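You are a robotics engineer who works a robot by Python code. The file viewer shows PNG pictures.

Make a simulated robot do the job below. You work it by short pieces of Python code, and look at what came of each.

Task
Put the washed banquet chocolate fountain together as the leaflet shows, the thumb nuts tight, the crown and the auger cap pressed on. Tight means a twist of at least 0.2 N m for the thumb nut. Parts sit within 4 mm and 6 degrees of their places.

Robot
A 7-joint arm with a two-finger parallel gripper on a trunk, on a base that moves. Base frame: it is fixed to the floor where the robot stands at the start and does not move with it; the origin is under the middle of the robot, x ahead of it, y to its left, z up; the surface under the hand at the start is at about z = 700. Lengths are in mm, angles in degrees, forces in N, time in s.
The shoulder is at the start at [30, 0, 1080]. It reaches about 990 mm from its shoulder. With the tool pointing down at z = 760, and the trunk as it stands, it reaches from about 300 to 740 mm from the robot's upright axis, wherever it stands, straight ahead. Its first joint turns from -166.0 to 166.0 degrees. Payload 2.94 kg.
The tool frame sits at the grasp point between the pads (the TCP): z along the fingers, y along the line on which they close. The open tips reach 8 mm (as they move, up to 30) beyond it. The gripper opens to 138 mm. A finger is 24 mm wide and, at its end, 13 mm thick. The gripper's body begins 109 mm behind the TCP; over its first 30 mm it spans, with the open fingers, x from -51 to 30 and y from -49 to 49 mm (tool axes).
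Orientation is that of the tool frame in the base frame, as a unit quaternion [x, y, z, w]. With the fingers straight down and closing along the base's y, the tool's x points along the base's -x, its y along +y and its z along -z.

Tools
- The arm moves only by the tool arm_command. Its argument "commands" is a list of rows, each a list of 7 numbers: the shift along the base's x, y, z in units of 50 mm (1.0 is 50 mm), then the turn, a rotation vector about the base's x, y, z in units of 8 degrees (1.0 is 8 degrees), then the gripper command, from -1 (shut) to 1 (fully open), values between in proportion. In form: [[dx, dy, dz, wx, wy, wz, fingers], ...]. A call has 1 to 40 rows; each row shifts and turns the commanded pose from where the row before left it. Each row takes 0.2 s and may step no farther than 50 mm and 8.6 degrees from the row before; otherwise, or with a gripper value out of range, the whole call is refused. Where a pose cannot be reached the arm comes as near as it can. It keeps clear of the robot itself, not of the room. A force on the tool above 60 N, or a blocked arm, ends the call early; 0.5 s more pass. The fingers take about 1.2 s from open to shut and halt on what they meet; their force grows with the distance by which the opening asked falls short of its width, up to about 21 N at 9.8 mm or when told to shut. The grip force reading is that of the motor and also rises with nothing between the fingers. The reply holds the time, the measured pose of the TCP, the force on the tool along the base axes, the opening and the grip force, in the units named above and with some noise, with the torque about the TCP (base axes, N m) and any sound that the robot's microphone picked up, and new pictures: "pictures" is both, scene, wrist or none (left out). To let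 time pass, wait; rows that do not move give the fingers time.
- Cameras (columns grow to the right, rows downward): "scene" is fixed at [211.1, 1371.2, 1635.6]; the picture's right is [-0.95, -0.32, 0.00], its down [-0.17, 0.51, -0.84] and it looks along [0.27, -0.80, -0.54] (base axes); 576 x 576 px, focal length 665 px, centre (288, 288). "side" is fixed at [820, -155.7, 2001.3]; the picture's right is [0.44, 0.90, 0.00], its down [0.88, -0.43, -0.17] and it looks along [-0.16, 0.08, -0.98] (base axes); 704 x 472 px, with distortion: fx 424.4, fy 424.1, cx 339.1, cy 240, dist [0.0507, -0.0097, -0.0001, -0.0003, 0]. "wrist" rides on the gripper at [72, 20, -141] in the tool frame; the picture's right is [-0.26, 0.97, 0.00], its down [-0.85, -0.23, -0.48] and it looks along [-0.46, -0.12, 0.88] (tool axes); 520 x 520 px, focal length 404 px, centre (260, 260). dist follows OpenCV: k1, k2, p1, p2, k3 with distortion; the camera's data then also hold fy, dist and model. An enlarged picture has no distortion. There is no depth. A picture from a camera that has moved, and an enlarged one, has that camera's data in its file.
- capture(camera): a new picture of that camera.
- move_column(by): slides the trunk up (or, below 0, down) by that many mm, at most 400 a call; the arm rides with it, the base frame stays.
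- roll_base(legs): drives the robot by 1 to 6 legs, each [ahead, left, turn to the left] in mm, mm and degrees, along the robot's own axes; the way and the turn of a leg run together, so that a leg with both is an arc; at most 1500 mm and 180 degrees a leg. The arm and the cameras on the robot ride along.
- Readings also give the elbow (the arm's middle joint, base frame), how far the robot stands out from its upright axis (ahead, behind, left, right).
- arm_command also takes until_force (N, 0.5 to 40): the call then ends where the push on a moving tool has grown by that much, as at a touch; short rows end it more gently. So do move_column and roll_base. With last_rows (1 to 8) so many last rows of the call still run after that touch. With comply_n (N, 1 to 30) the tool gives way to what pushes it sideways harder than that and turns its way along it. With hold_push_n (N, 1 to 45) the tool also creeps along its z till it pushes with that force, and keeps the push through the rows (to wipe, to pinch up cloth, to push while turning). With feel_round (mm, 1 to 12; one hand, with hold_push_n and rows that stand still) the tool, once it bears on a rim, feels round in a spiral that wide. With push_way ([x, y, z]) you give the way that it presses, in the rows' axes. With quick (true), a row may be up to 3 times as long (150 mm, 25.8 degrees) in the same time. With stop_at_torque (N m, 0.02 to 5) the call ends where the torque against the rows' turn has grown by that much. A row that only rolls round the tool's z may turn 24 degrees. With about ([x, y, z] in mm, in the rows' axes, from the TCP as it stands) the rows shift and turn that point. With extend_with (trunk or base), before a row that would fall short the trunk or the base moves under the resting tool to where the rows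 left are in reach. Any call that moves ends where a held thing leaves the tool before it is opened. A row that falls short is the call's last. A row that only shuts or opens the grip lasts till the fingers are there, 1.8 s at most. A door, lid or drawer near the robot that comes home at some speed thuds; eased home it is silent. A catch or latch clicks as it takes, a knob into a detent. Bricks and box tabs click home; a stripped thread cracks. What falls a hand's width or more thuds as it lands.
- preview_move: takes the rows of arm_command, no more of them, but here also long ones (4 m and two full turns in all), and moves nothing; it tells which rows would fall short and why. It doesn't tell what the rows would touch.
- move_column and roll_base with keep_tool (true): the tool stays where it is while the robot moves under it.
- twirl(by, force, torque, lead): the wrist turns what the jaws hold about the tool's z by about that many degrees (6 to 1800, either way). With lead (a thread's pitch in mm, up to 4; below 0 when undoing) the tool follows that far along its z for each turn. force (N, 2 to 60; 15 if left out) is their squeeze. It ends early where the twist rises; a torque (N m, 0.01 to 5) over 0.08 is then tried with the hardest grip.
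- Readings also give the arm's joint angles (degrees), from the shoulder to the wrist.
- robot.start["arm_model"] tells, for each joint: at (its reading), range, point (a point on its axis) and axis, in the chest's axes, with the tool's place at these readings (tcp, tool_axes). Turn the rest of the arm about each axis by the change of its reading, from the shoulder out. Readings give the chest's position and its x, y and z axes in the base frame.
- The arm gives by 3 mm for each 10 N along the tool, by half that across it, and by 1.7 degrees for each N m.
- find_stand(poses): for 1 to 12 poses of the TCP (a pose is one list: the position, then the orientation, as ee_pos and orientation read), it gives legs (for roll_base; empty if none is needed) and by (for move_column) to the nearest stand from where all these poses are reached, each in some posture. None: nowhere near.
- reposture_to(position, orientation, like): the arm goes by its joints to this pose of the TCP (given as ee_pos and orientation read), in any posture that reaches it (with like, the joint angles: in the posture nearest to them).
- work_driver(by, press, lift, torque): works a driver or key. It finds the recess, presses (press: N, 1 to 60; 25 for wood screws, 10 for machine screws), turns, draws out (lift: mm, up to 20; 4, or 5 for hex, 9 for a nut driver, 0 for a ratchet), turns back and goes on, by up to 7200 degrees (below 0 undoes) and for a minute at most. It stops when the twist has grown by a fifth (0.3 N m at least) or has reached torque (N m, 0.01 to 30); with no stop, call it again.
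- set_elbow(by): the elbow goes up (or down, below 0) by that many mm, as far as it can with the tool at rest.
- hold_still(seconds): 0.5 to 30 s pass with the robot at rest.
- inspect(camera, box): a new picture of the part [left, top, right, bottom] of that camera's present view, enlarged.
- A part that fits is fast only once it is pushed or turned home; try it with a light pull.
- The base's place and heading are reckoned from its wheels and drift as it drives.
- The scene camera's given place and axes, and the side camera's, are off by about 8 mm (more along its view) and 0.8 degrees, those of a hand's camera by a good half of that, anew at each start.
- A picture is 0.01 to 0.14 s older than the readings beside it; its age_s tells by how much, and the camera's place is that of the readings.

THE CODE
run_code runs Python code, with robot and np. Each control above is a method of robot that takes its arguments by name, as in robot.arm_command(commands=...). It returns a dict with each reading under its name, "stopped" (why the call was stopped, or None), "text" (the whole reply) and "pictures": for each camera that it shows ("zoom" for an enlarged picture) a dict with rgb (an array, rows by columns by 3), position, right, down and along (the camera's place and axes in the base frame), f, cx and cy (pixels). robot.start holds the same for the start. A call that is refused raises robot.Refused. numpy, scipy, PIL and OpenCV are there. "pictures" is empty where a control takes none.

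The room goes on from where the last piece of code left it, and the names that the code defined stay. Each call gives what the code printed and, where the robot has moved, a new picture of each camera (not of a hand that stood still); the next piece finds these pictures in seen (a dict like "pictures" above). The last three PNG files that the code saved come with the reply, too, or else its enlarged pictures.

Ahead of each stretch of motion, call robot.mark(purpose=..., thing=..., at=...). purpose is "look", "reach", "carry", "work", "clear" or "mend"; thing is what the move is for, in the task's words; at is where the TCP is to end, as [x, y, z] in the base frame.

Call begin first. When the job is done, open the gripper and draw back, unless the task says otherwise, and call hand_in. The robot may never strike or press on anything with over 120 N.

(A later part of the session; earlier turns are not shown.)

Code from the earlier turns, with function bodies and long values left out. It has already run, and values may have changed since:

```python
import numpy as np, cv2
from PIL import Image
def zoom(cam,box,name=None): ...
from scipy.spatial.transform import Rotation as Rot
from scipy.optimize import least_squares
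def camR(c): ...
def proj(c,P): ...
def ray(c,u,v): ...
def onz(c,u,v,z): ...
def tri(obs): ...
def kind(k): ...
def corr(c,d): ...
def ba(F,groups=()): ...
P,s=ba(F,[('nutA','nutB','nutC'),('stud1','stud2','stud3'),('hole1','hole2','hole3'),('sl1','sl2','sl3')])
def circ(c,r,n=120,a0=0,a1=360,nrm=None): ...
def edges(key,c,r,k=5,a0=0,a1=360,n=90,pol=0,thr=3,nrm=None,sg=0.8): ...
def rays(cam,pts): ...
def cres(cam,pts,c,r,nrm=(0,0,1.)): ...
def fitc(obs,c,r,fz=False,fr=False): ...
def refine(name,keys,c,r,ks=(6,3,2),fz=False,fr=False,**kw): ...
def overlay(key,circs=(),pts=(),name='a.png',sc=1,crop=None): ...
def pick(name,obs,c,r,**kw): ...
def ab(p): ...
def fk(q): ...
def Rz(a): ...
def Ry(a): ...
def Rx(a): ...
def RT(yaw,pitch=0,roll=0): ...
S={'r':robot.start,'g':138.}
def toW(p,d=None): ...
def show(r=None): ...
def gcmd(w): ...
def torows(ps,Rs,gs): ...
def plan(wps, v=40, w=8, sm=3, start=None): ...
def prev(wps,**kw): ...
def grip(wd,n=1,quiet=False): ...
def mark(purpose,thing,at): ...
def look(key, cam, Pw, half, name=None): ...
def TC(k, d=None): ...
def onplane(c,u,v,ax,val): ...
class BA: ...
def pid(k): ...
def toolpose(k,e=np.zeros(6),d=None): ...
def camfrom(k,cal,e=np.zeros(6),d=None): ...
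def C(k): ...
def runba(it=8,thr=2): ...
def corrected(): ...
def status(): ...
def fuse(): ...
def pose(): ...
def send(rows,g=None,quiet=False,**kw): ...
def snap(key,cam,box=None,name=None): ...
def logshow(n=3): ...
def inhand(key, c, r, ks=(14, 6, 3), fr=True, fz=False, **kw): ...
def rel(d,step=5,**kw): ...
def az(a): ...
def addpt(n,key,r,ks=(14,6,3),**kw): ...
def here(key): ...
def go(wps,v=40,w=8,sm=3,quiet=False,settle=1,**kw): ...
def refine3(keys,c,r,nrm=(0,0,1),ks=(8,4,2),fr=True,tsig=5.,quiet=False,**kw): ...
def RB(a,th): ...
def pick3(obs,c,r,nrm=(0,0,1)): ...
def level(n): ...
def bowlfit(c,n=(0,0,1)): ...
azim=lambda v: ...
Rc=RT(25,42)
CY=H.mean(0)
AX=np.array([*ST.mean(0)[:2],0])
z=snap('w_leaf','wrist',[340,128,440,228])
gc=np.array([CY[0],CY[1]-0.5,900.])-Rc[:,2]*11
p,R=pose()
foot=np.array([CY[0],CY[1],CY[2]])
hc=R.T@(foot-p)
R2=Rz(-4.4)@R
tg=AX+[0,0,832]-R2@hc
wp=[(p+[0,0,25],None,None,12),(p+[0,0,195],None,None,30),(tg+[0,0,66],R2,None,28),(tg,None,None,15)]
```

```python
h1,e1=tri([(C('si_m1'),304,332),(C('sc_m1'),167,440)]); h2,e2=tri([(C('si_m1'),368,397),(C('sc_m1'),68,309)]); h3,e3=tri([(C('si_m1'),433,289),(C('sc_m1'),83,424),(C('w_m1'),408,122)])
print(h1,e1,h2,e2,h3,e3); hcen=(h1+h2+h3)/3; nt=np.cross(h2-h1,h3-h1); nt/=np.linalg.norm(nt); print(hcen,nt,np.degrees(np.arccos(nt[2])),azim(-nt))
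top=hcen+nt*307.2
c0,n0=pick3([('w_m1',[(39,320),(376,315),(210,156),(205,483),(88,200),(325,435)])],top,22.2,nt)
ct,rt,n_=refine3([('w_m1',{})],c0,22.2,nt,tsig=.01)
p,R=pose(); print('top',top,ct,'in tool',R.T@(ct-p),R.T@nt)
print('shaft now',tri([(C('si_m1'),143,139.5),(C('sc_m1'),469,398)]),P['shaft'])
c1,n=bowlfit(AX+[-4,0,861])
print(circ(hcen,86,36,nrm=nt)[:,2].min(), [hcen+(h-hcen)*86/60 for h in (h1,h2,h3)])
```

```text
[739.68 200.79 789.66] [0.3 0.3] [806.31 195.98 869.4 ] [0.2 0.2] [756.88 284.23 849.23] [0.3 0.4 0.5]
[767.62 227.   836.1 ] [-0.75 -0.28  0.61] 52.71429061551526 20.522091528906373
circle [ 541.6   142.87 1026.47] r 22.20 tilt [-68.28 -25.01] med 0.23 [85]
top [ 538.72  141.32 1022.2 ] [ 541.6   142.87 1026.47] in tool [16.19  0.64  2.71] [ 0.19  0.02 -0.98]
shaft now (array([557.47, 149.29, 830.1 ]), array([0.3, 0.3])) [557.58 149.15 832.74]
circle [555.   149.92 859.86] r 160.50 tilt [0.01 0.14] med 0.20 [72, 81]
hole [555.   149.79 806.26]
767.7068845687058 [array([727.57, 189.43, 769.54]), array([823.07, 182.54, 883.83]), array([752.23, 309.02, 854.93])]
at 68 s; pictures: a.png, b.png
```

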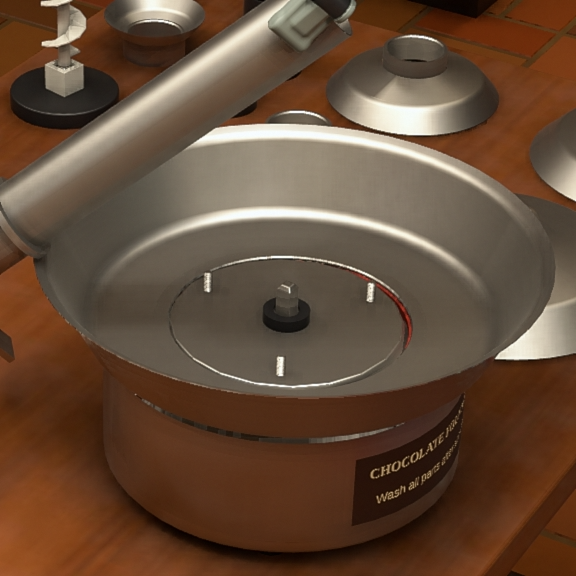

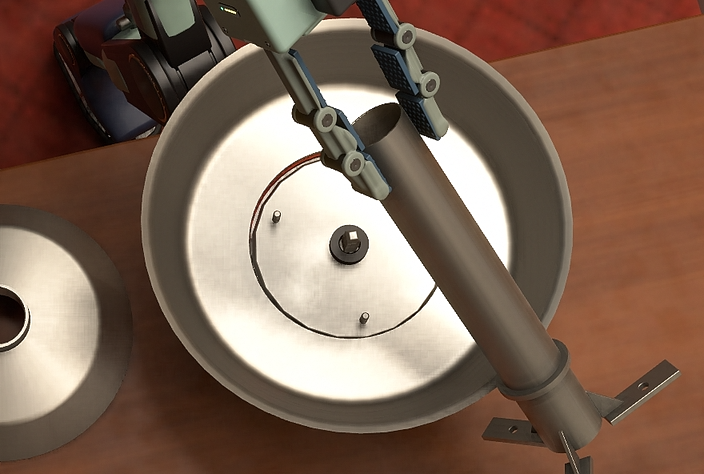

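```python
def plan(wps,v=40,w=8,sm=3,start=None):
    p,R=start or pose(); g=S['g']; K=[(p,R,g)]; Tm=[0.]
    for wp in wps:
        p2=np.array(wp[0],float) if wp[0] is not None else p; R2=wp[1] if wp[1] is not None else R; g2=wp[2] if len(wp)>2 and wp[2] is not None else g
        vv=wp[3] if len(wp)>3 else v
        Tm.append(Tm[-1]+max(np.linalg.norm(p2-p)/vv,np.degrees(Rot.from_matrix(R2@R.T).magnitude())/w,1e-3))
        p,R,g=p2,R2,g2; K.append((p,R,g))
    n=int(np.ceil(Tm[-1]-1e-6)); ts=np.linspace(0,Tm[-1],n+1); ps=[];Rs=[];gs=[]
    for t in ts:
        i=min(np.searchsorted(Tm,t,side='right')-1,len(K)-2); u=(t-Tm[i])/(Tm[i+1]-Tm[i]); a,b=K[i],K[i+1]
        ps.append(a[0]+(b[0]-a[0])*u); gs.append(b[2])
        Rs.append(Rot.from_rotvec(Rot.from_matrix(b[1]@a[1].T).as_rotvec()*u).as_matrix()@a[1])
    if sm>1:
        pad=lambda L:[L[0]]*(sm-1)+L+[L[-1]]*(sm-1)
        ps,Rs,gs=pad(ps),pad(Rs),pad(gs); m=len(ps)-sm+1
        ps=[np.mean(ps[i:i+sm],0) for i in range(m)]; gs=[gs[i+(sm-1)//2] for i in range(m)]
        Rs=[Rot.from_matrix(np.array(Rs[i:i+sm])).mean().as_matrix() for i in range(m)]
    return torows(ps,Rs,gs),g
p,R=pose(); gt=np.array([12,0,24.]); G0=p+R@gt
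u=az(20.5); lat=az(110.5); Bc=np.array([555.,149.9,0])
sz=lambda q:np.array([(q-Bc)@u,(q-Bc)@lat,q[2]])
print('G',sz(G0),'H',sz(hcen),'top',sz(ct),'flange',sz(hcen+nt*78.5),np.linalg.norm(G0-hcen))
fl=circ(hcen+nt*76,28,72,nrm=nt); print('flange low',sz(fl[fl[:,2].argmin()]))
LG=np.linalg.norm(G0-hcen); lat0=sz(G0)[1]
def Gof(th,ell,rr=22.3):
    t=np.radians(th); s=160+rr*np.cos(t)-(LG-ell)*np.sin(t); z=860+rr*np.sin(t)+(LG-ell)*np.cos(t)
    return Bc+u*s+lat*lat0+[0,0,z]
def ell0(th,gap): t=np.radians(th); return (160-gap-56.7*np.sin(t))/np.cos(t)-3
def TW(G,pitch): Rr=RT(21,pitch); return (G-Rr@gt,Rr)
for th,l in [(52,80),(48,105),(42,130),(35,ell0(35,4)),(20,ell0(20,2))]: print(th,l,sz(Gof(th,l)))
wp=[TW(Gof(51.5,90),41),TW(Gof(48,108),37.5)]
prev(wp+[TW(Gof(42,130),31.5),TW(Gof(35,ell0(35,4)),24.5)],v=8,w=1.5,sm=2)
```

```text
G [   2.34   -2.2  1013.45] H [226.16  -2.24 836.1 ] top [ -15.02   -1.89 1026.47] flange [163.7   -2.27 883.65] 285.56680622287234
flange low [148.74  -1.44 859.87]
52 80 [  11.74   -2.2  1004.13]
48 105 [ 40.73  -2.2  997.39]
42 130 [ 72.48  -2.2  990.53]
35 147.7390684302966 [ 99.21  -2.2  985.69]
20 144.50297576830044 [ 132.71   -2.2  1000.18]
16 rows: every row is in reach
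at 68 s; pictures: scene, wrist, side
```

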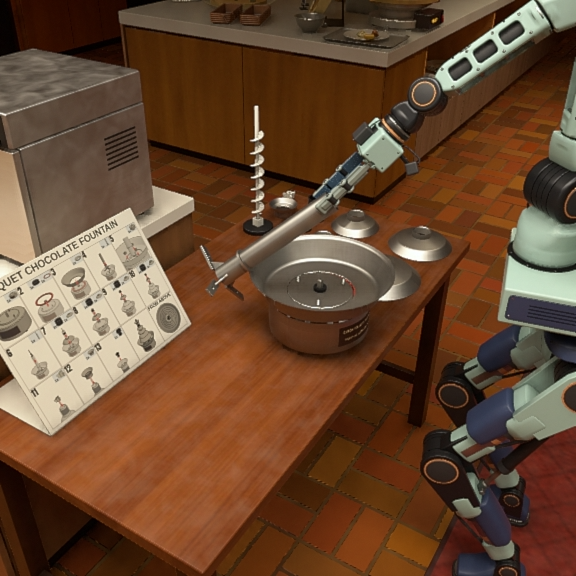

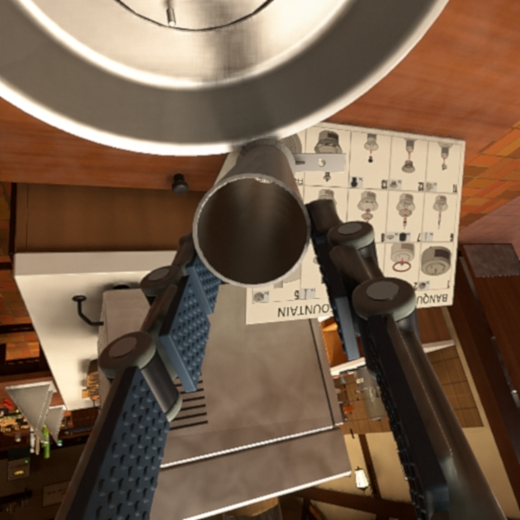

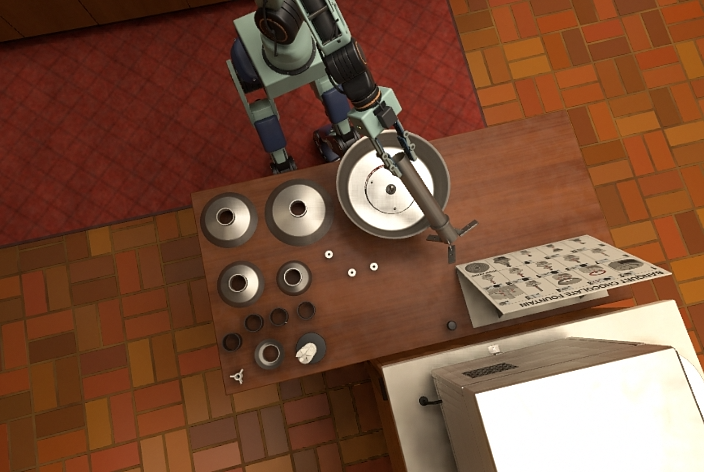

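```python
def topinhand(name='c.png'):
    global TOP_T,NT_T
    p,R=pose(); look('w_top','wrist',p+R@TOP_T,40,name)
mark('mend','cylinder',Bc+u*225+[0,0,1012])
TOP_T=R.T@(ct-p)
wp=[TW(Gof(th,65),42) for th in (50,46,42,38,34)]
print([sz(w[0]) for w in wp],sz(p))
go(wp,v=6,w=1.5,sm=2,settle=2)
snap('si_m2','side',[385,150,510,275],'a.png'); snap('sc_m2','scene',[180,140,360,320],'b.png'); topinhand()
```

```text
[array([  -1.77,   -2.26, 1044.73]), array([   9.69,   -2.26, 1055.12]), array([  21.84,   -2.26, 1064.7 ]), array([  34.64,   -2.26, 1073.4 ]), array([  48.01,   -2.26, 1081.19])] [  -4.8    -2.6  1039.32]
t 71.4 tcp [ 600.82  165.26 1079.26] z [0.622, 0.238, -0.746] yaw 21.1 F [1.6, 0.9, -5.7] T [-0.02, 0.06, 0.0] w 43.2 gf 20.5 q [-34.9, -3.2, -24.4, 125.1, 20.2, 17.6, -28.3] stop None
    ['mean force: [2.32, 0.21, -5.52]', "joints allow a turn about the tool's z of: [200.0, -220.0]"]
at 71 s; pictures: scene, wrist, side, a.png, b.png, c.png
```

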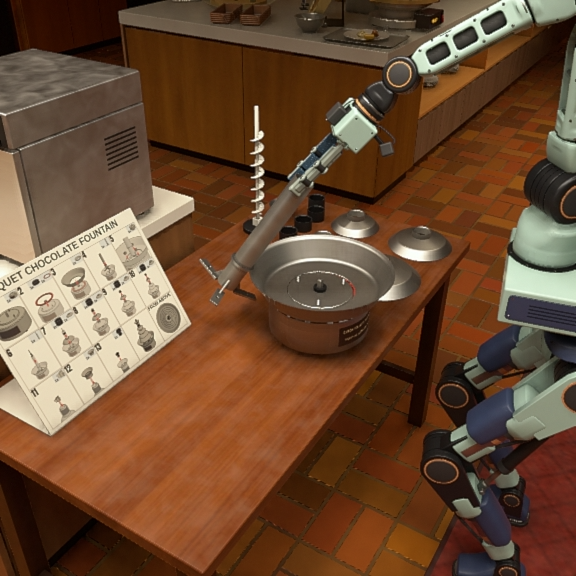

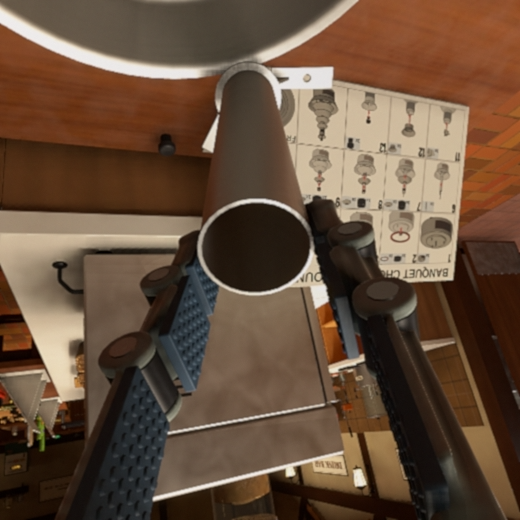

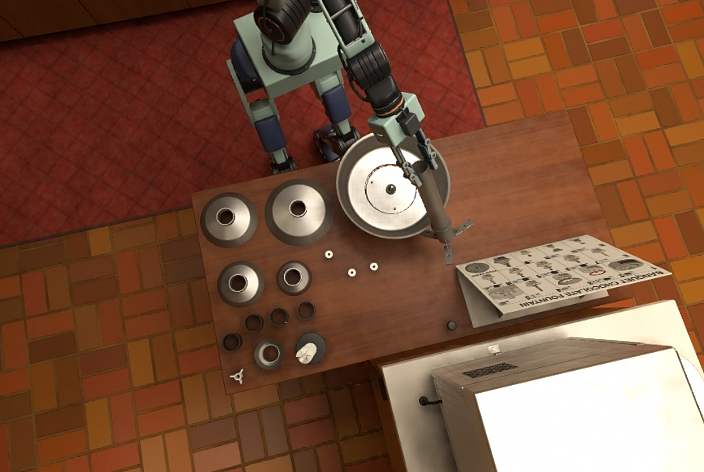

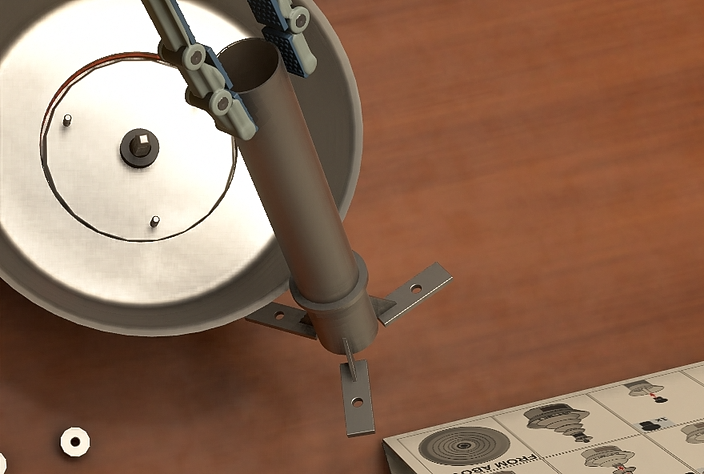

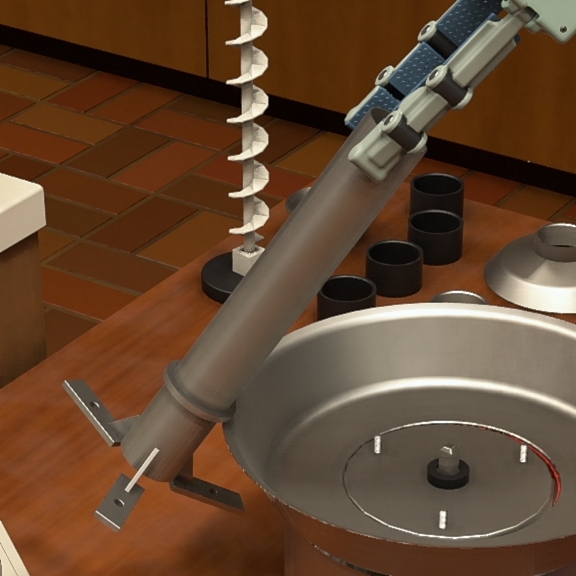

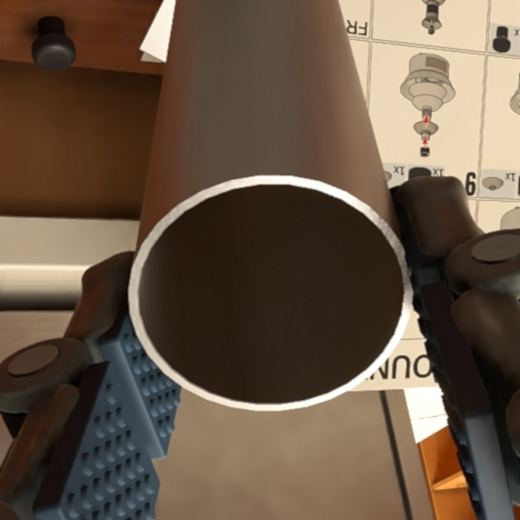

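```python
def tubefit(o1,o2,o3,picks):
    hs=[tri([(C(k),a,b) for k,a,b in o])[0] for o in (o1,o2,o3)]; hcen=np.mean(hs,0); nt=np.cross(hs[1]-hs[0],hs[2]-hs[0]); nt/=np.linalg.norm(nt)
    print('H',sz(hcen),'theta %.1f'%np.degrees(np.arccos(nt[2])),azim(-nt)); return hs,hcen,nt
hs,hcen,nt=tubefit([('si_m2',280,316),('sc_m2',213,492)],[('si_m2',357,402),('sc_m2',95,404)],[('si_m2',416,288),('sc_m2',120,503)],None)
def topfit(picks,nt):
    global TOP_T
    p,R=pose()
    obs=[(C('w_top'),np.array(picks,float))]
    s=least_squares(lambda x:cres(obs[0][0],obs[0][1],x,22.2,nt),p+R@TOP_T)
    ct,rt,n_=refine3([('w_top',{})],s.x,22.2,nt,tsig=.01,ks=(3,2),quiet=True)
    TOP_T=R.T@(ct-p); a=R.T@-nt
    print('top in tool',TOP_T,'axis',a,'G below top %.1f'%((gt-TOP_T)@a),'perp',(gt-TOP_T)-a*((gt-TOP_T)@a)); return ct
ct=topfit([(130,290),(412,290),(272,176),(265,410)],nt)
```

```text
H [215.8   -2.65 817.09] theta 34.9 19.877161292433573
top in tool [9.01 0.43 1.76] axis [ 0.12 -0.01  0.99] G below top 22.4 perp [ 0.32 -0.2  -0.04]
at 71 s; pictures: none, as the robot has not moved
```

```python
wp=[TW(Gof(th,65),pt) for th,pt in ((30,42),(26,42),(22,41),(18,38),(14,34),(10,30))]
go(wp,v=6,w=1.5,sm=2,settle=2)
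snap('si_m2','side',[385,150,510,275],'a.png'); snap('sc_m2','scene',[180,140,360,320],'b.png'); topinhand()
```

```text
t 75.6 tcp [ 687.94  196.89 1108.03] z [0.478, 0.168, -0.862] yaw 20.8 F [1.1, -0.5, -6.0] T [-0.07, 0.06, -0.02] w 43.2 gf 20.7 q [-33.9, 15.3, -25.1, 94.1, 15.6, 42.5, -18.5] stop None
    ['mean force: [0.59, -0.14, -6.72]', "joints allow a turn about the tool's z of: [220.0, -160.0]"]
at 76 s; pictures: scene, wrist, side, a.png, b.png, c.png
```

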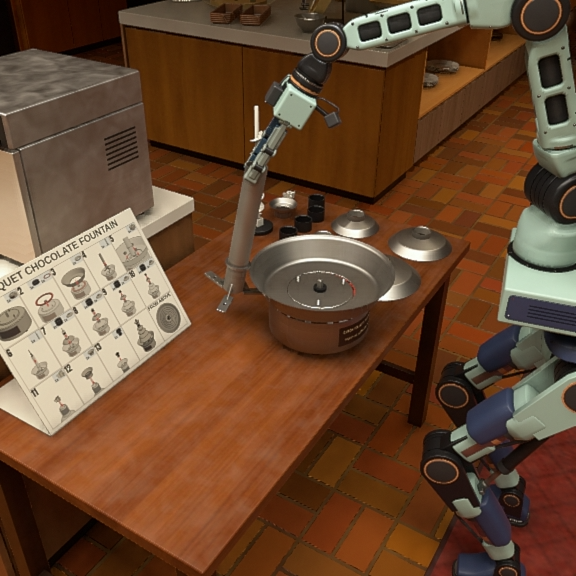

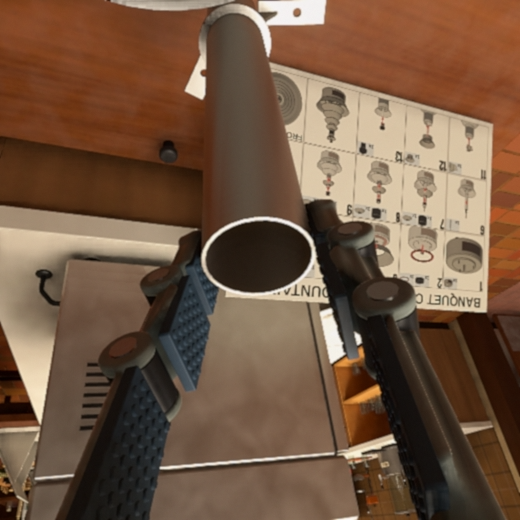

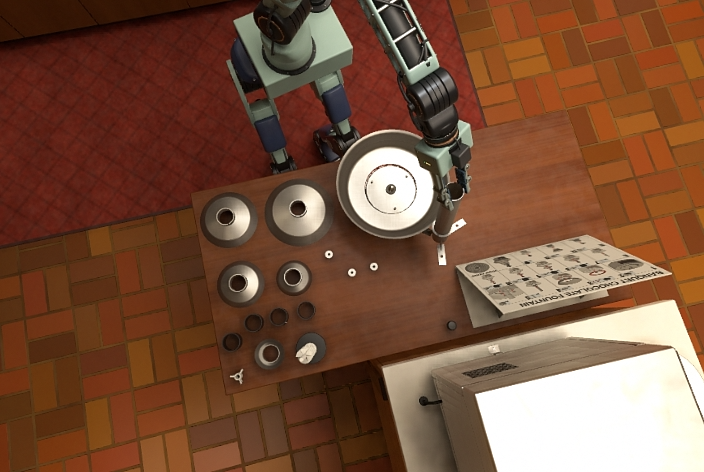

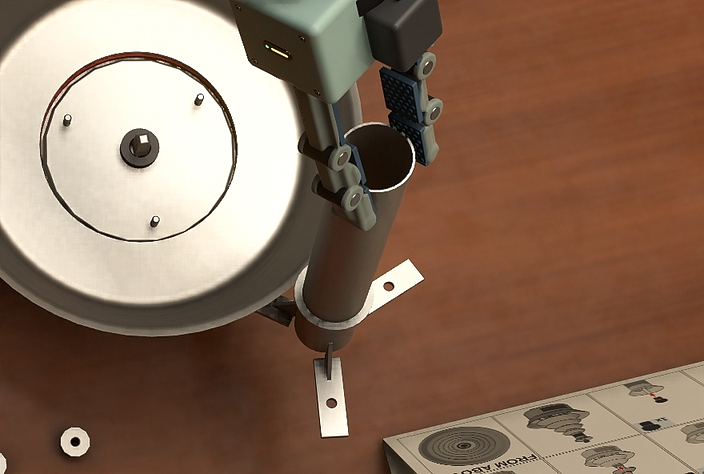

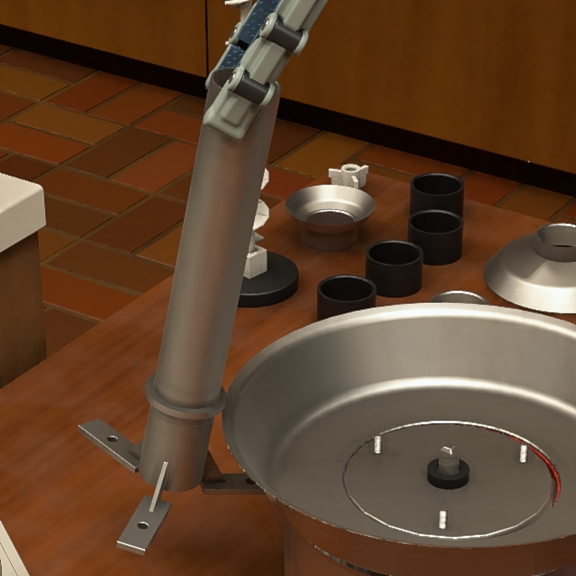

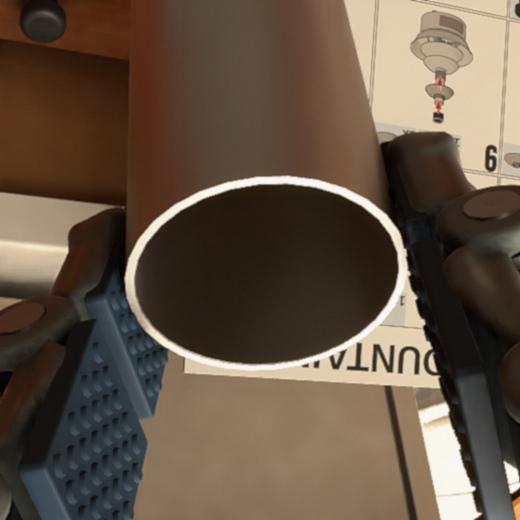

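```python
h2,_=tri([(C('si_m2'),331,403),(C('sc_m2'),112,438)]); h3,_=tri([(C('si_m2'),389,286),(C('sc_m2'),142,526)])
p,R=pose(); Gn=p+R@gt; print(sz(h2),sz(h3),sz(Gn))
th=11; nt=np.array([0,0,1.])*np.cos(np.radians(th))-u*np.sin(np.radians(th))
ct=topfit([(125,285),(407,262),(270,176),(250,370)],nt)
for x in (9,10,11,12,13,14):
    n_=np.array([0,0,1.])*np.cos(np.radians(x))-u*np.sin(np.radians(x)); print(x,(ct-h2)@n_,(ct-h3)@n_,np.linalg.norm(np.cross(ct-h2,n_)))
```

```text
[240.51 -50.05 810.39] [213.88  51.02 802.89] [ 142.78   -2.92 1081.26]
top in tool [4.3  0.29 2.79] axis [0.33 0.01 0.94] G below top 22.6 perp [ 0.21 -0.58 -0.07]
9 305.3795089358542 308.6213602890949 72.61335139300118
10 306.2881218377735 309.0498945795858 68.6799075386401
11 307.1034364107013 309.38428927835423 64.93706663505262
12 307.8252043019206 309.6244425255356 61.42464387286051
13 308.4532056539399 309.77028116812426 58.18902989597937
14 308.98724917146365 309.82176078225706 55.28311792833996
at 76 s; pictures: none, as the robot has not moved
```

```python
def Gs(s,z): return Bc+u*s+lat*lat0+[0,0,z]
wp=[TW(Gs(180,1082),24),TW(Gs(208,1078),19),TW(Gs(226,1055),18.5),TW(Gs(228,1000),18.5)]
prev(wp,v=7,w=1.5,sm=2)
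go(wp,v=7,w=1.5,sm=2,settle=2)
snap('si_m2','side',[385,150,510,275],'a.png'); snap('sc_m2','scene',[160,170,340,350],'b.png'); topinhand()
```

```text
24 rows: every row is in reach
t 81.4 tcp [ 772.94  229.92 1026.72] z [0.294, 0.114, -0.949] yaw 21.1 F [0.3, 0.9, -7.2] T [-0.02, -0.01, -0.02] w 43.2 gf 21.2 q [-27.4, 41.8, -23.9, 63.0, 21.5, 60.5, -17.3] stop None
    ['mean force: [0.27, -0.02, -6.62]', "joints allow a turn about the tool's z of: [200.0, -170.0]"]
at 81 s; pictures: scene, wrist, side, a.png, b.png, c.png
```

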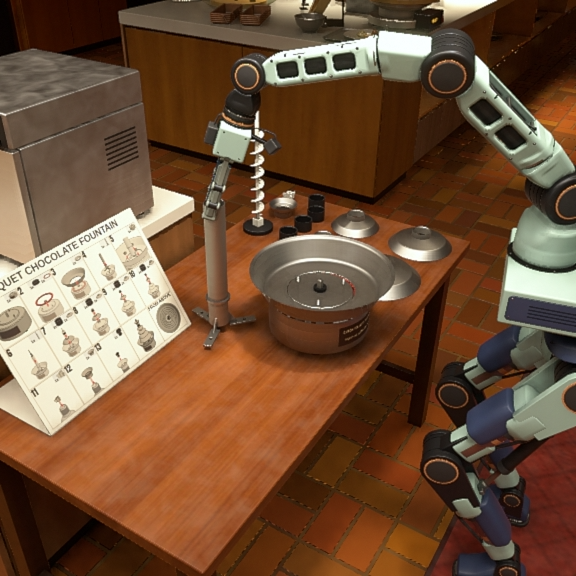

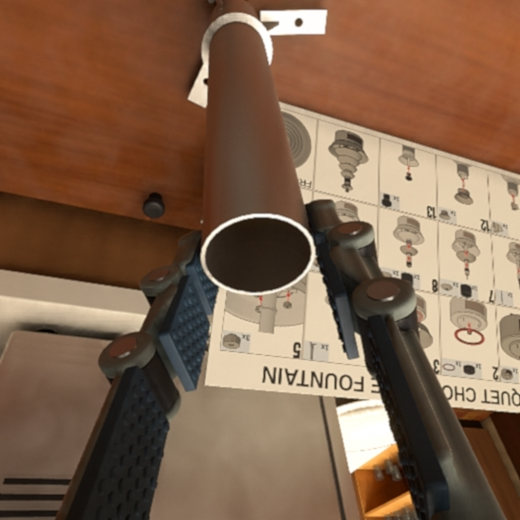

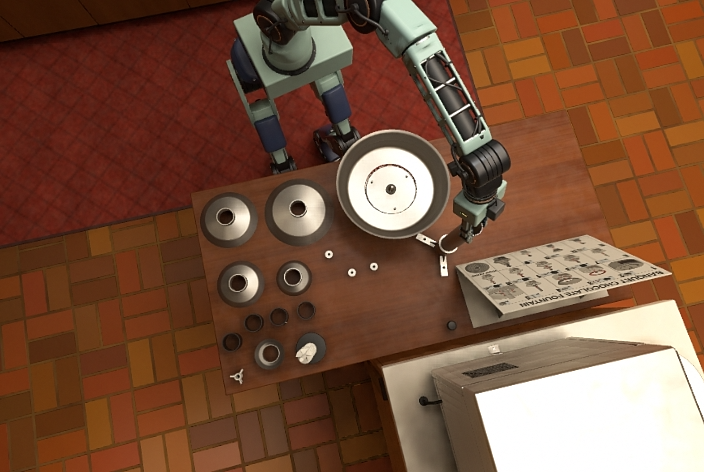

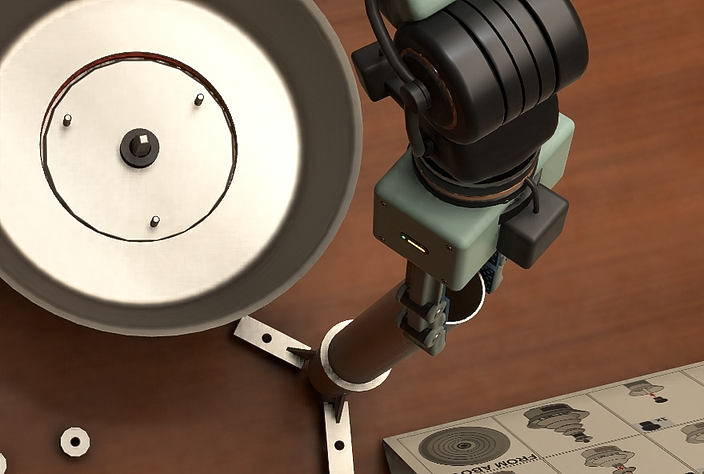

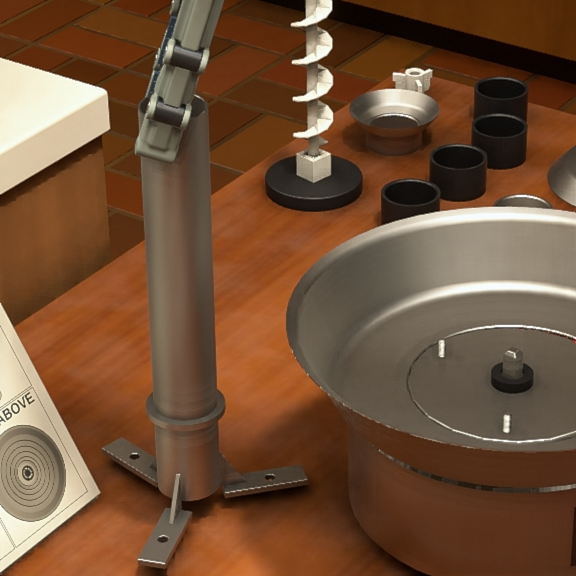

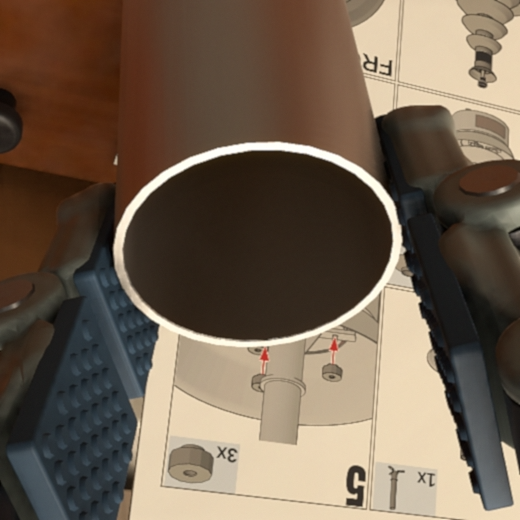

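```python
rel([0,0,-16],step=4,until_force=6)
for i in range(3):
    r=send([[0,0,-2/50,0,0,0,gcmd(30)]]*2+[[0,0,0,0,0,0,gcmd(30)]]*2)
    if r['contact_force'][2]>20: break
topinhand(); ct=topfit([(114,243),(402,243),(265,142),(250,345)],np.array([0,0,1.])) if False else None
```

```text
t 83.0 tcp [ 771.99  229.17 1017.11] z [0.296, 0.112, -0.949] yaw 21.0 F [0.9, 0.2, -3.9] T [0.02, -0.03, -0.03] w 43.2 gf 20.8 q [-27.4, 41.9, -23.6, 64.4, 21.5, 58.9, -17.6] stop stopped in row 4: the force on the tool changed by as much as was asked; the commanded pose now lies on the row's line, as far along as the tool got
    ["joints allow a turn about the tool's z of: [200.0, -180.0]", "stopped in row 4: the force on the tool changed by as much as was asked; the commanded pose now lies on the row's line, as far along as the tool got"]
t 83.8 tcp [ 771.96  229.35 1017.97] z [0.3, 0.114, -0.947] yaw 21.1 F [2.0, 1.9, 1.5] T [-0.03, -0.07, -0.01] w 43.2 gf 21.0 q [-27.5, 41.8, -23.5, 64.7, 21.5, 58.4, -17.7] stop None
    ['mean force: [2.04, 1.14, 2.53]', "joints allow a turn about the tool's z of: [210.0, -180.0]"]
t 84.7 tcp [ 773.01  228.81 1016.93] z [0.307, 0.118, -0.944] yaw 21.1 F [3.8, 2.5, 8.0] T [0.05, -0.1, 0.04] w 43.2 gf 21.0 q [-27.4, 41.7, -23.4, 65.2, 21.7, 57.7, -17.9] stop None
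    ['mean force: [3.65, 2.02, 7.92]', "joints allow a turn about the tool's z of: [210.0, -180.0]"]
t 85.6 tcp [ 774.02  229.86 1015.73] z [0.311, 0.119, -0.943] yaw 21.1 F [4.2, 1.4, 12.3] T [0.05, -0.15, -0.03] w 43.2 gf 21.1 q [-27.5, 41.7, -23.4, 65.3, 21.7, 57.2, -17.9] stop None
    ['mean force: [4.92, 2.12, 11.99]', "joints allow a turn about the tool's z of: [210.0, -180.0]"]
at 86 s; pictures: scene, wrist, side, c.png
```

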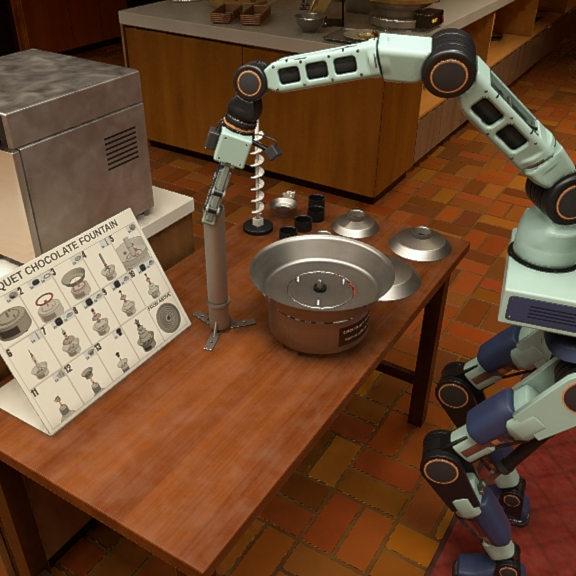

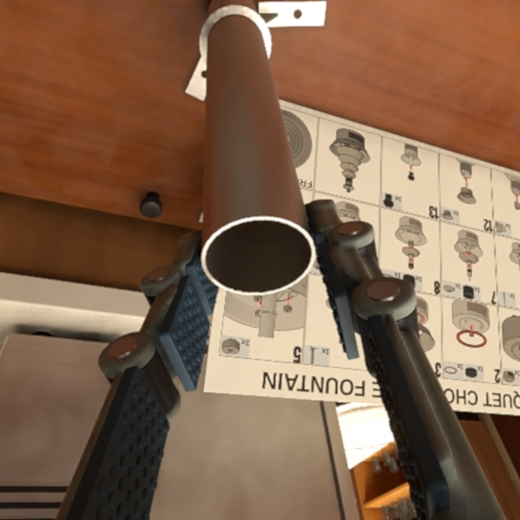

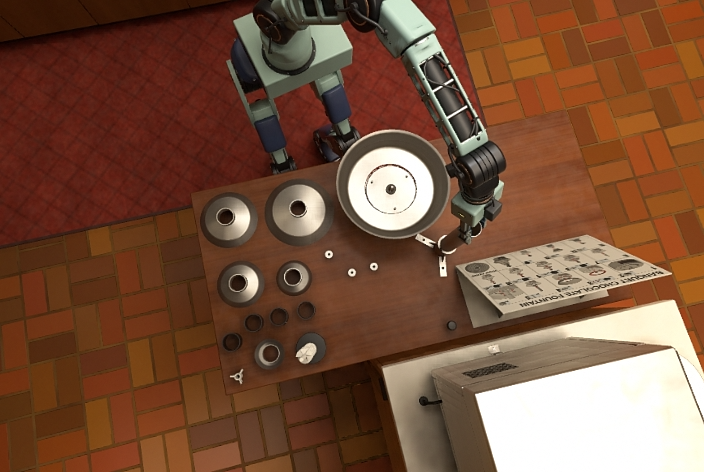

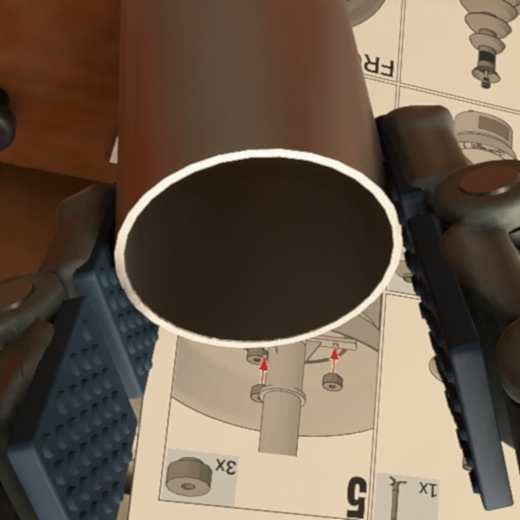

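```python
rel([0,0,9.5],step=5,quiet=True)
grip(58)
snap('si_m3','side',[385,160,510,285],'a.png'); snap('sc_m3','scene',[160,170,340,360],'b.png'); snap('w_m3','wrist')
```

```text
t 88.5 tcp [ 772.8   228.88 1015.72] z [0.296, 0.116, -0.948] yaw 21.0 F [-0.6, -0.6, -0.6] T [0.0, -0.01, -0.03] w 58.0 gf 0.0 q [-27.1, 42.1, -23.2, 64.3, 21.5, 58.8, -17.6] stop None
    ['mean force: [0.08, 0.26, -0.49]', "joints allow a turn about the tool's z of: [200.0, -180.0]"]
at 88 s; pictures: scene, wrist, side, a.png, b.png
```

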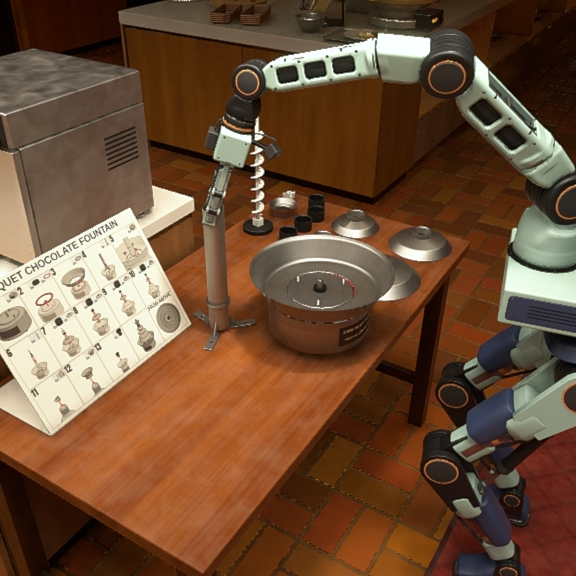

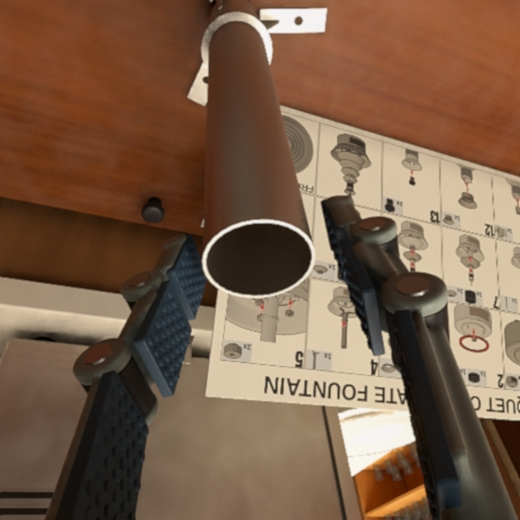

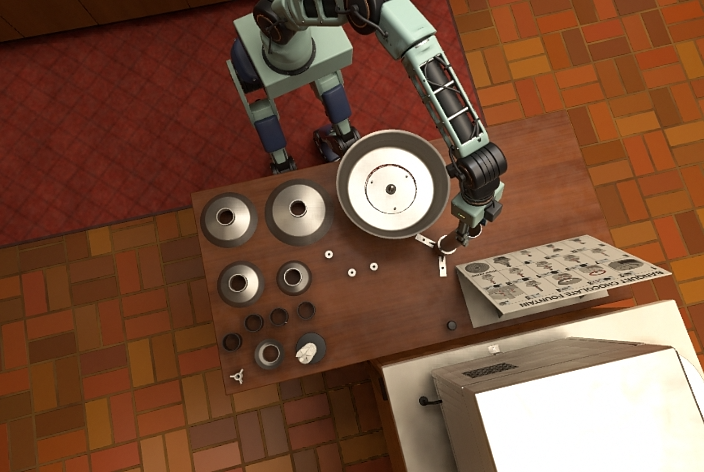

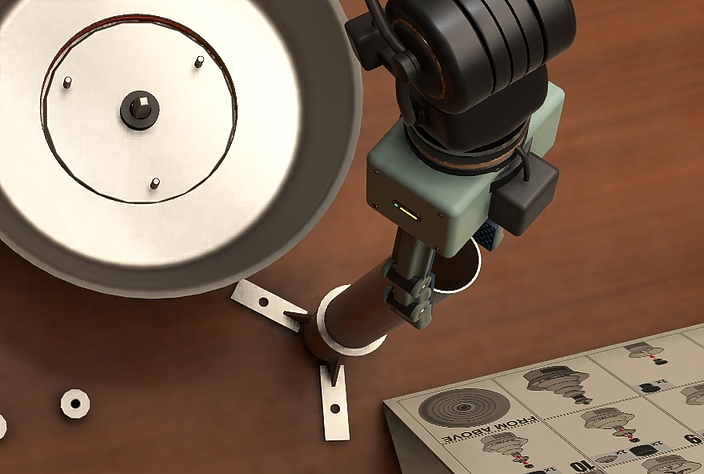

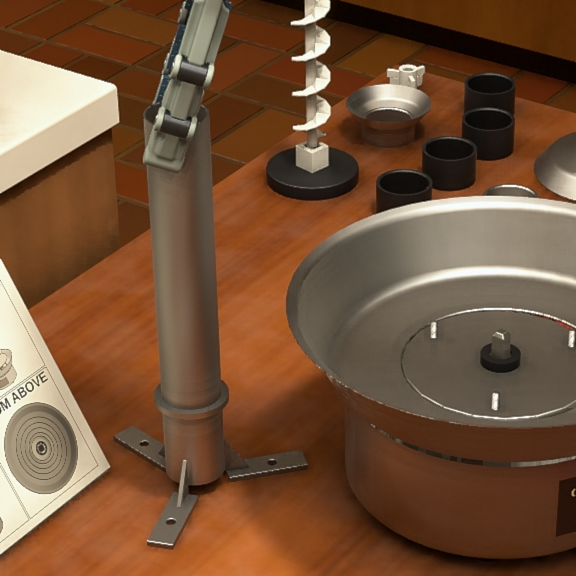

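```python
h1,e=tri([(C('si_m3'),263.5,301.5),(C('sc_m3'),272,461.5)]); h2,e2=tri([(C('si_m3'),335,408.5),(C('sc_m3'),144,443)]); h3=onz(C('sc_m3'),171,521,(h1[2]+h2[2])/2)
CY=(h1+h2+h3)/3; print(h1,h2,h3,e,e2,CY,azim(np.array([h1,h2,h3])-CY))
p,R=pose(); ctop,_,_=refine3([('w_m3',{})],[CY[0],CY[1],1010],22.2,(0,0,1),tsig=.01,ks=(5,3,2))
Rc=RT(21,12); gt=np.array([0,0,22.]); Gc=np.array([ctop[0],ctop[1],945.]); gc=Gc-Rc@gt
go([(gc,Rc,58)],v=14,sm=2)
grip(30)
p,R=pose(); hc=R.T@(CY-p); TOP_T=R.T@(ctop-p); print(hc,TOP_T)
go([(p+[0,0,12],None,None,5),(p+[25,-15,22],None,None,8),(p+[26,-16,36],None,None,8)],sm=2)
snap('w_m4','wrist'); snap('sc_m4','scene',[160,150,340,340],'b.png')
overlay('w_m4',[(pose()[0]+pose()[1]@TOP_T,22.2)],name='a.png')
```

```text
[724.68 192.95 703.77] [828.46 203.83 703.42] [767.11 288.09 703.6 ] [0.2 0.2] [0.2 0.2] [773.42 228.29 703.6 ] [-144.05  -23.96   96.02]
circle [ 775.75  228.11 1007.24] r 22.20 tilt [ 0. -0.] med 0.41 [72]
t 89.8 tcp [770.79 226.14 964.26] z [0.197, 0.075, -0.977] yaw 21.1 F [-0.2, 0.3, -0.4] T [-0.01, 0.0, -0.01] w 58.0 gf 0.1 q [-25.8, 48.8, -22.4, 59.4, 20.8, 62.9, -16.5] stop None
    ["joints allow a turn about the tool's z of: [200.0, -170.0]"]
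t 90.8 tcp [771.22 227.19 963.91] z [0.198, 0.075, -0.977] yaw 21.1 F [-0.7, 1.2, 0.1] T [0.03, 0.01, 0.02] w 43.4 gf 20.9 q [-25.8, 48.8, -22.4, 59.4, 20.8, 62.9, -16.5] stop None
    ['mean force: [-0.38, 0.47, -0.06]', "joints allow a turn about the tool's z of: [200.0, -170.0]"]
[ 52.63   0.43 254.95] [-13.62  -0.81 -41.39]
t 93.7 tcp [ 797.45  210.81 1000.12] z [0.195, 0.075, -0.978] yaw 21.1 F [0.3, -0.4, -7.2] T [-0.01, 0.0, 0.01] w 43.4 gf 21.1 q [-21.3, 52.8, -21.9, 45.5, 20.6, 72.3, -16.0] stop None
    ["joints allow a turn about the tool's z of: [200.0, -170.0]"]
at 94 s; pictures: scene, wrist, side, b.png, a.png
```

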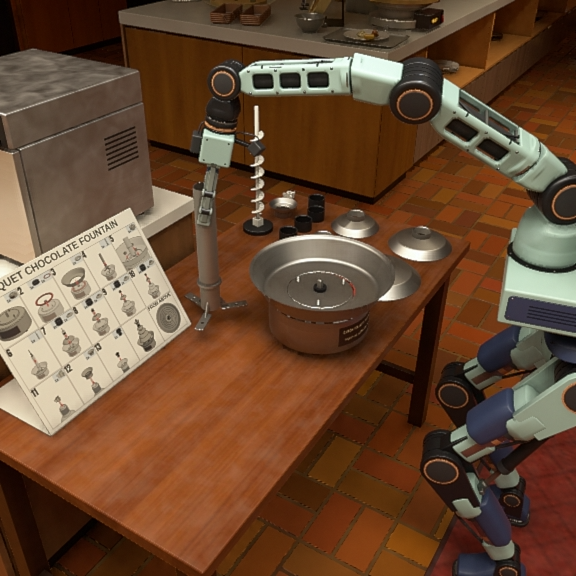

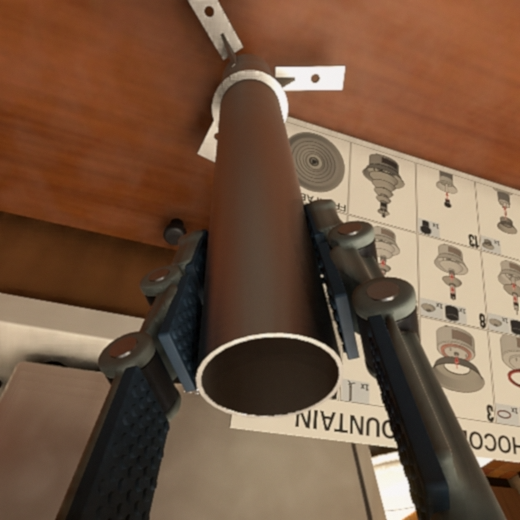

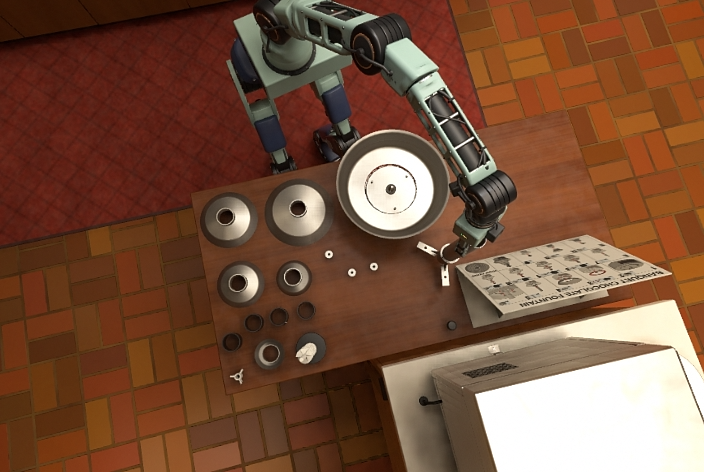

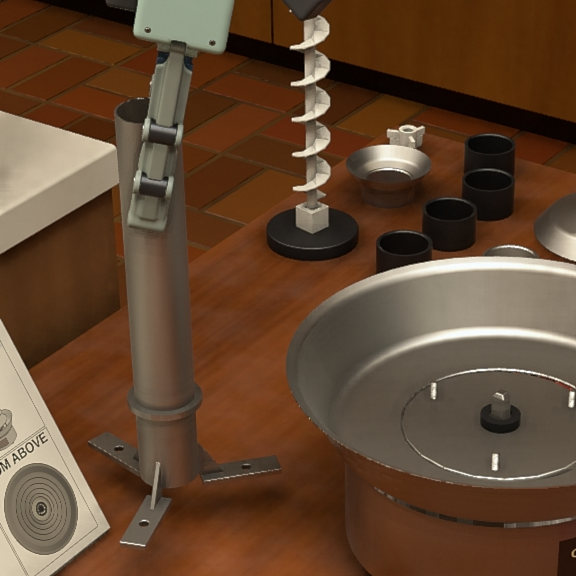

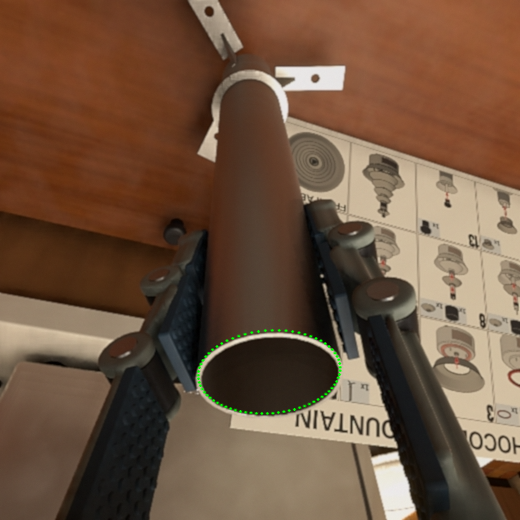

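```python
mark('carry','cylinder',[553,147,1072])
S['r']=robot.move_column(by=150,until_force=5); show(); print(S['r']['chest position'],S['r']['trunk travel left (down, up)'])
snap('w_m4','wrist'); look('sc_m4','scene',pose()[0]-[0,0,130],200,'b.png')
overlay('w_m4',[(pose()[0]+pose()[1]@TOP_T,22.2)],name='a.png')
```

```text
t 103.6 tcp [ 797.96  210.31 1150.75] z [0.196, 0.074, -0.978] yaw 21.1 F [1.0, 0.0, -5.9] T [-0.04, 0.01, -0.01] w 43.4 gf 20.9 q [-21.7, 52.8, -23.0, 45.2, 21.5, 72.9, -16.3] stop None
[74.2, 45.0, 1224.9] [-448.0, 6.0]
at 104 s; pictures: scene, wrist, side, b.png, a.png
```

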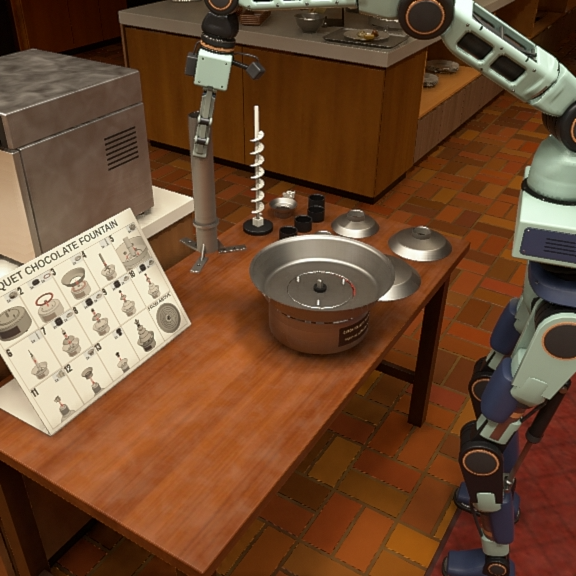

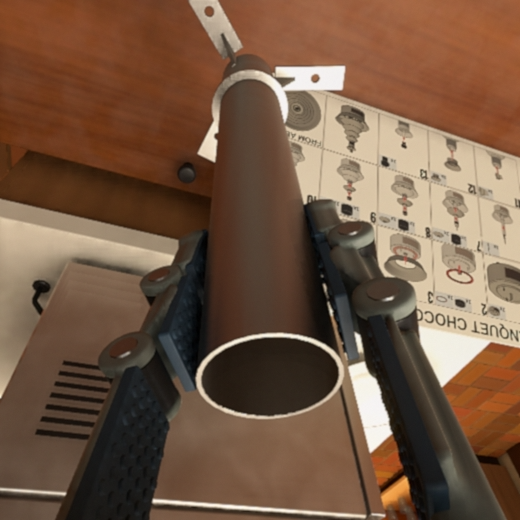

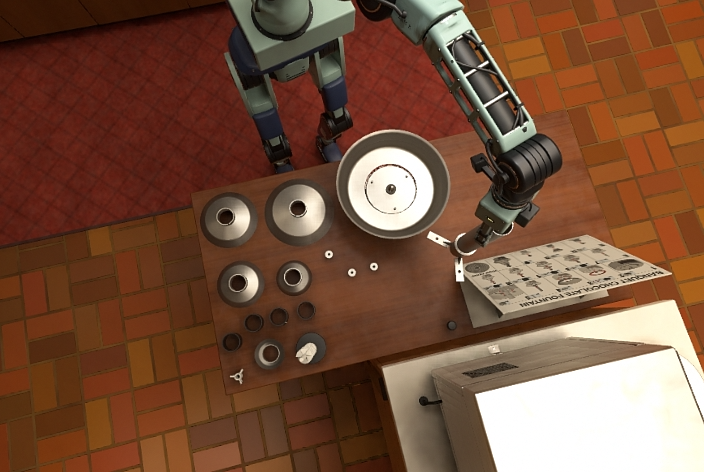

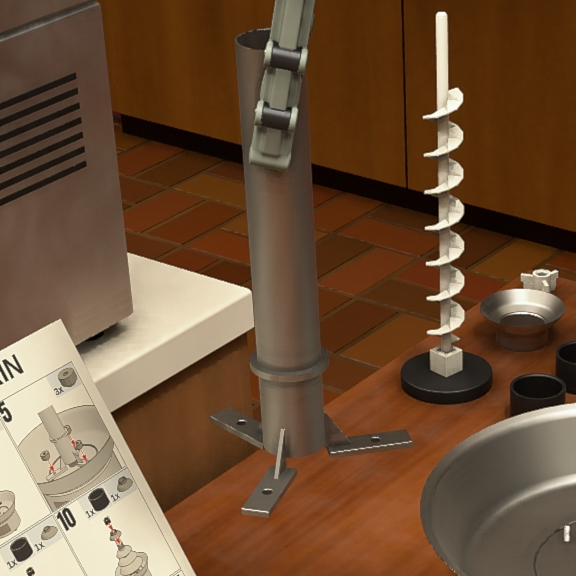

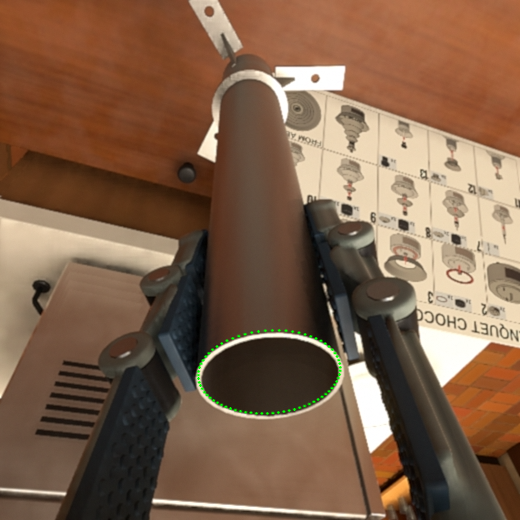

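```python
logshow(3)
p,R=pose(); R2=Rz(7.6)@R; tg=AX+[0,0,830]-R2@hc; print(tg)
wp=[(p+[-25,-7,14],None,None,10),(tg+[15,4,72],R2,None,16),(tg+[0,0,50],None,None,12),(tg,None,None,10)]
prev(wp)
go(wp,settle=3)
look('si_c3','side',AX+[0,0,825],95,'a.png'); look('sc_c3','scene',AX+[0,0,825],95,'b.png'); look('w_c3','wrist',AX+[0,0,825],95,'c.png')
```

```text
90.8 cmd [696.13 182.56 950.27] ee [74.47 44.14 13.73] cam [73.66 42.62 13.26] fk [73.21 44.09 13.94] rot [0.09 0.11 0.25] [0.15 0.05 0.26] [ 0.1  -0.03  0.35]
93.7 cmd [722.14 166.58 986.27] ee [73.46 43.92 13.53] cam [73.1  42.81 13.97] fk [75.48 42.99 14.06] rot [0.07 0.22 0.25] [0.17 0.21 0.24] [0.01 0.09 0.31]
103.6 cmd [722.14 166.58 986.27] ee [ 75.56  43.42 164.93] cam [ 74.76  40.64 164.4 ] fk [ 73.25  44.15 164.12] rot [0.07 0.22 0.25] [0.01 0.   0.22] [0.   0.13 0.38]
[ 555.87  148.24 1090.32]
26 rows: every row is in reach
t 109.4 tcp [ 555.27  148.49 1090.24] z [0.178, 0.1, -0.979] yaw 28.6 F [-0.3, -0.6, -7.2] T [-0.03, 0.02, 0.0] w 43.4 gf 20.9 q [-31.3, 16.1, -23.4, 117.3, 16.9, 37.9, -31.7] stop None
    ['mean force: [0.05, -0.15, -6.92]', "joints allow a turn about the tool's z of: [240.0, -210.0]"]
at 109 s; pictures: scene, wrist, side, a.png, b.png, c.png
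```

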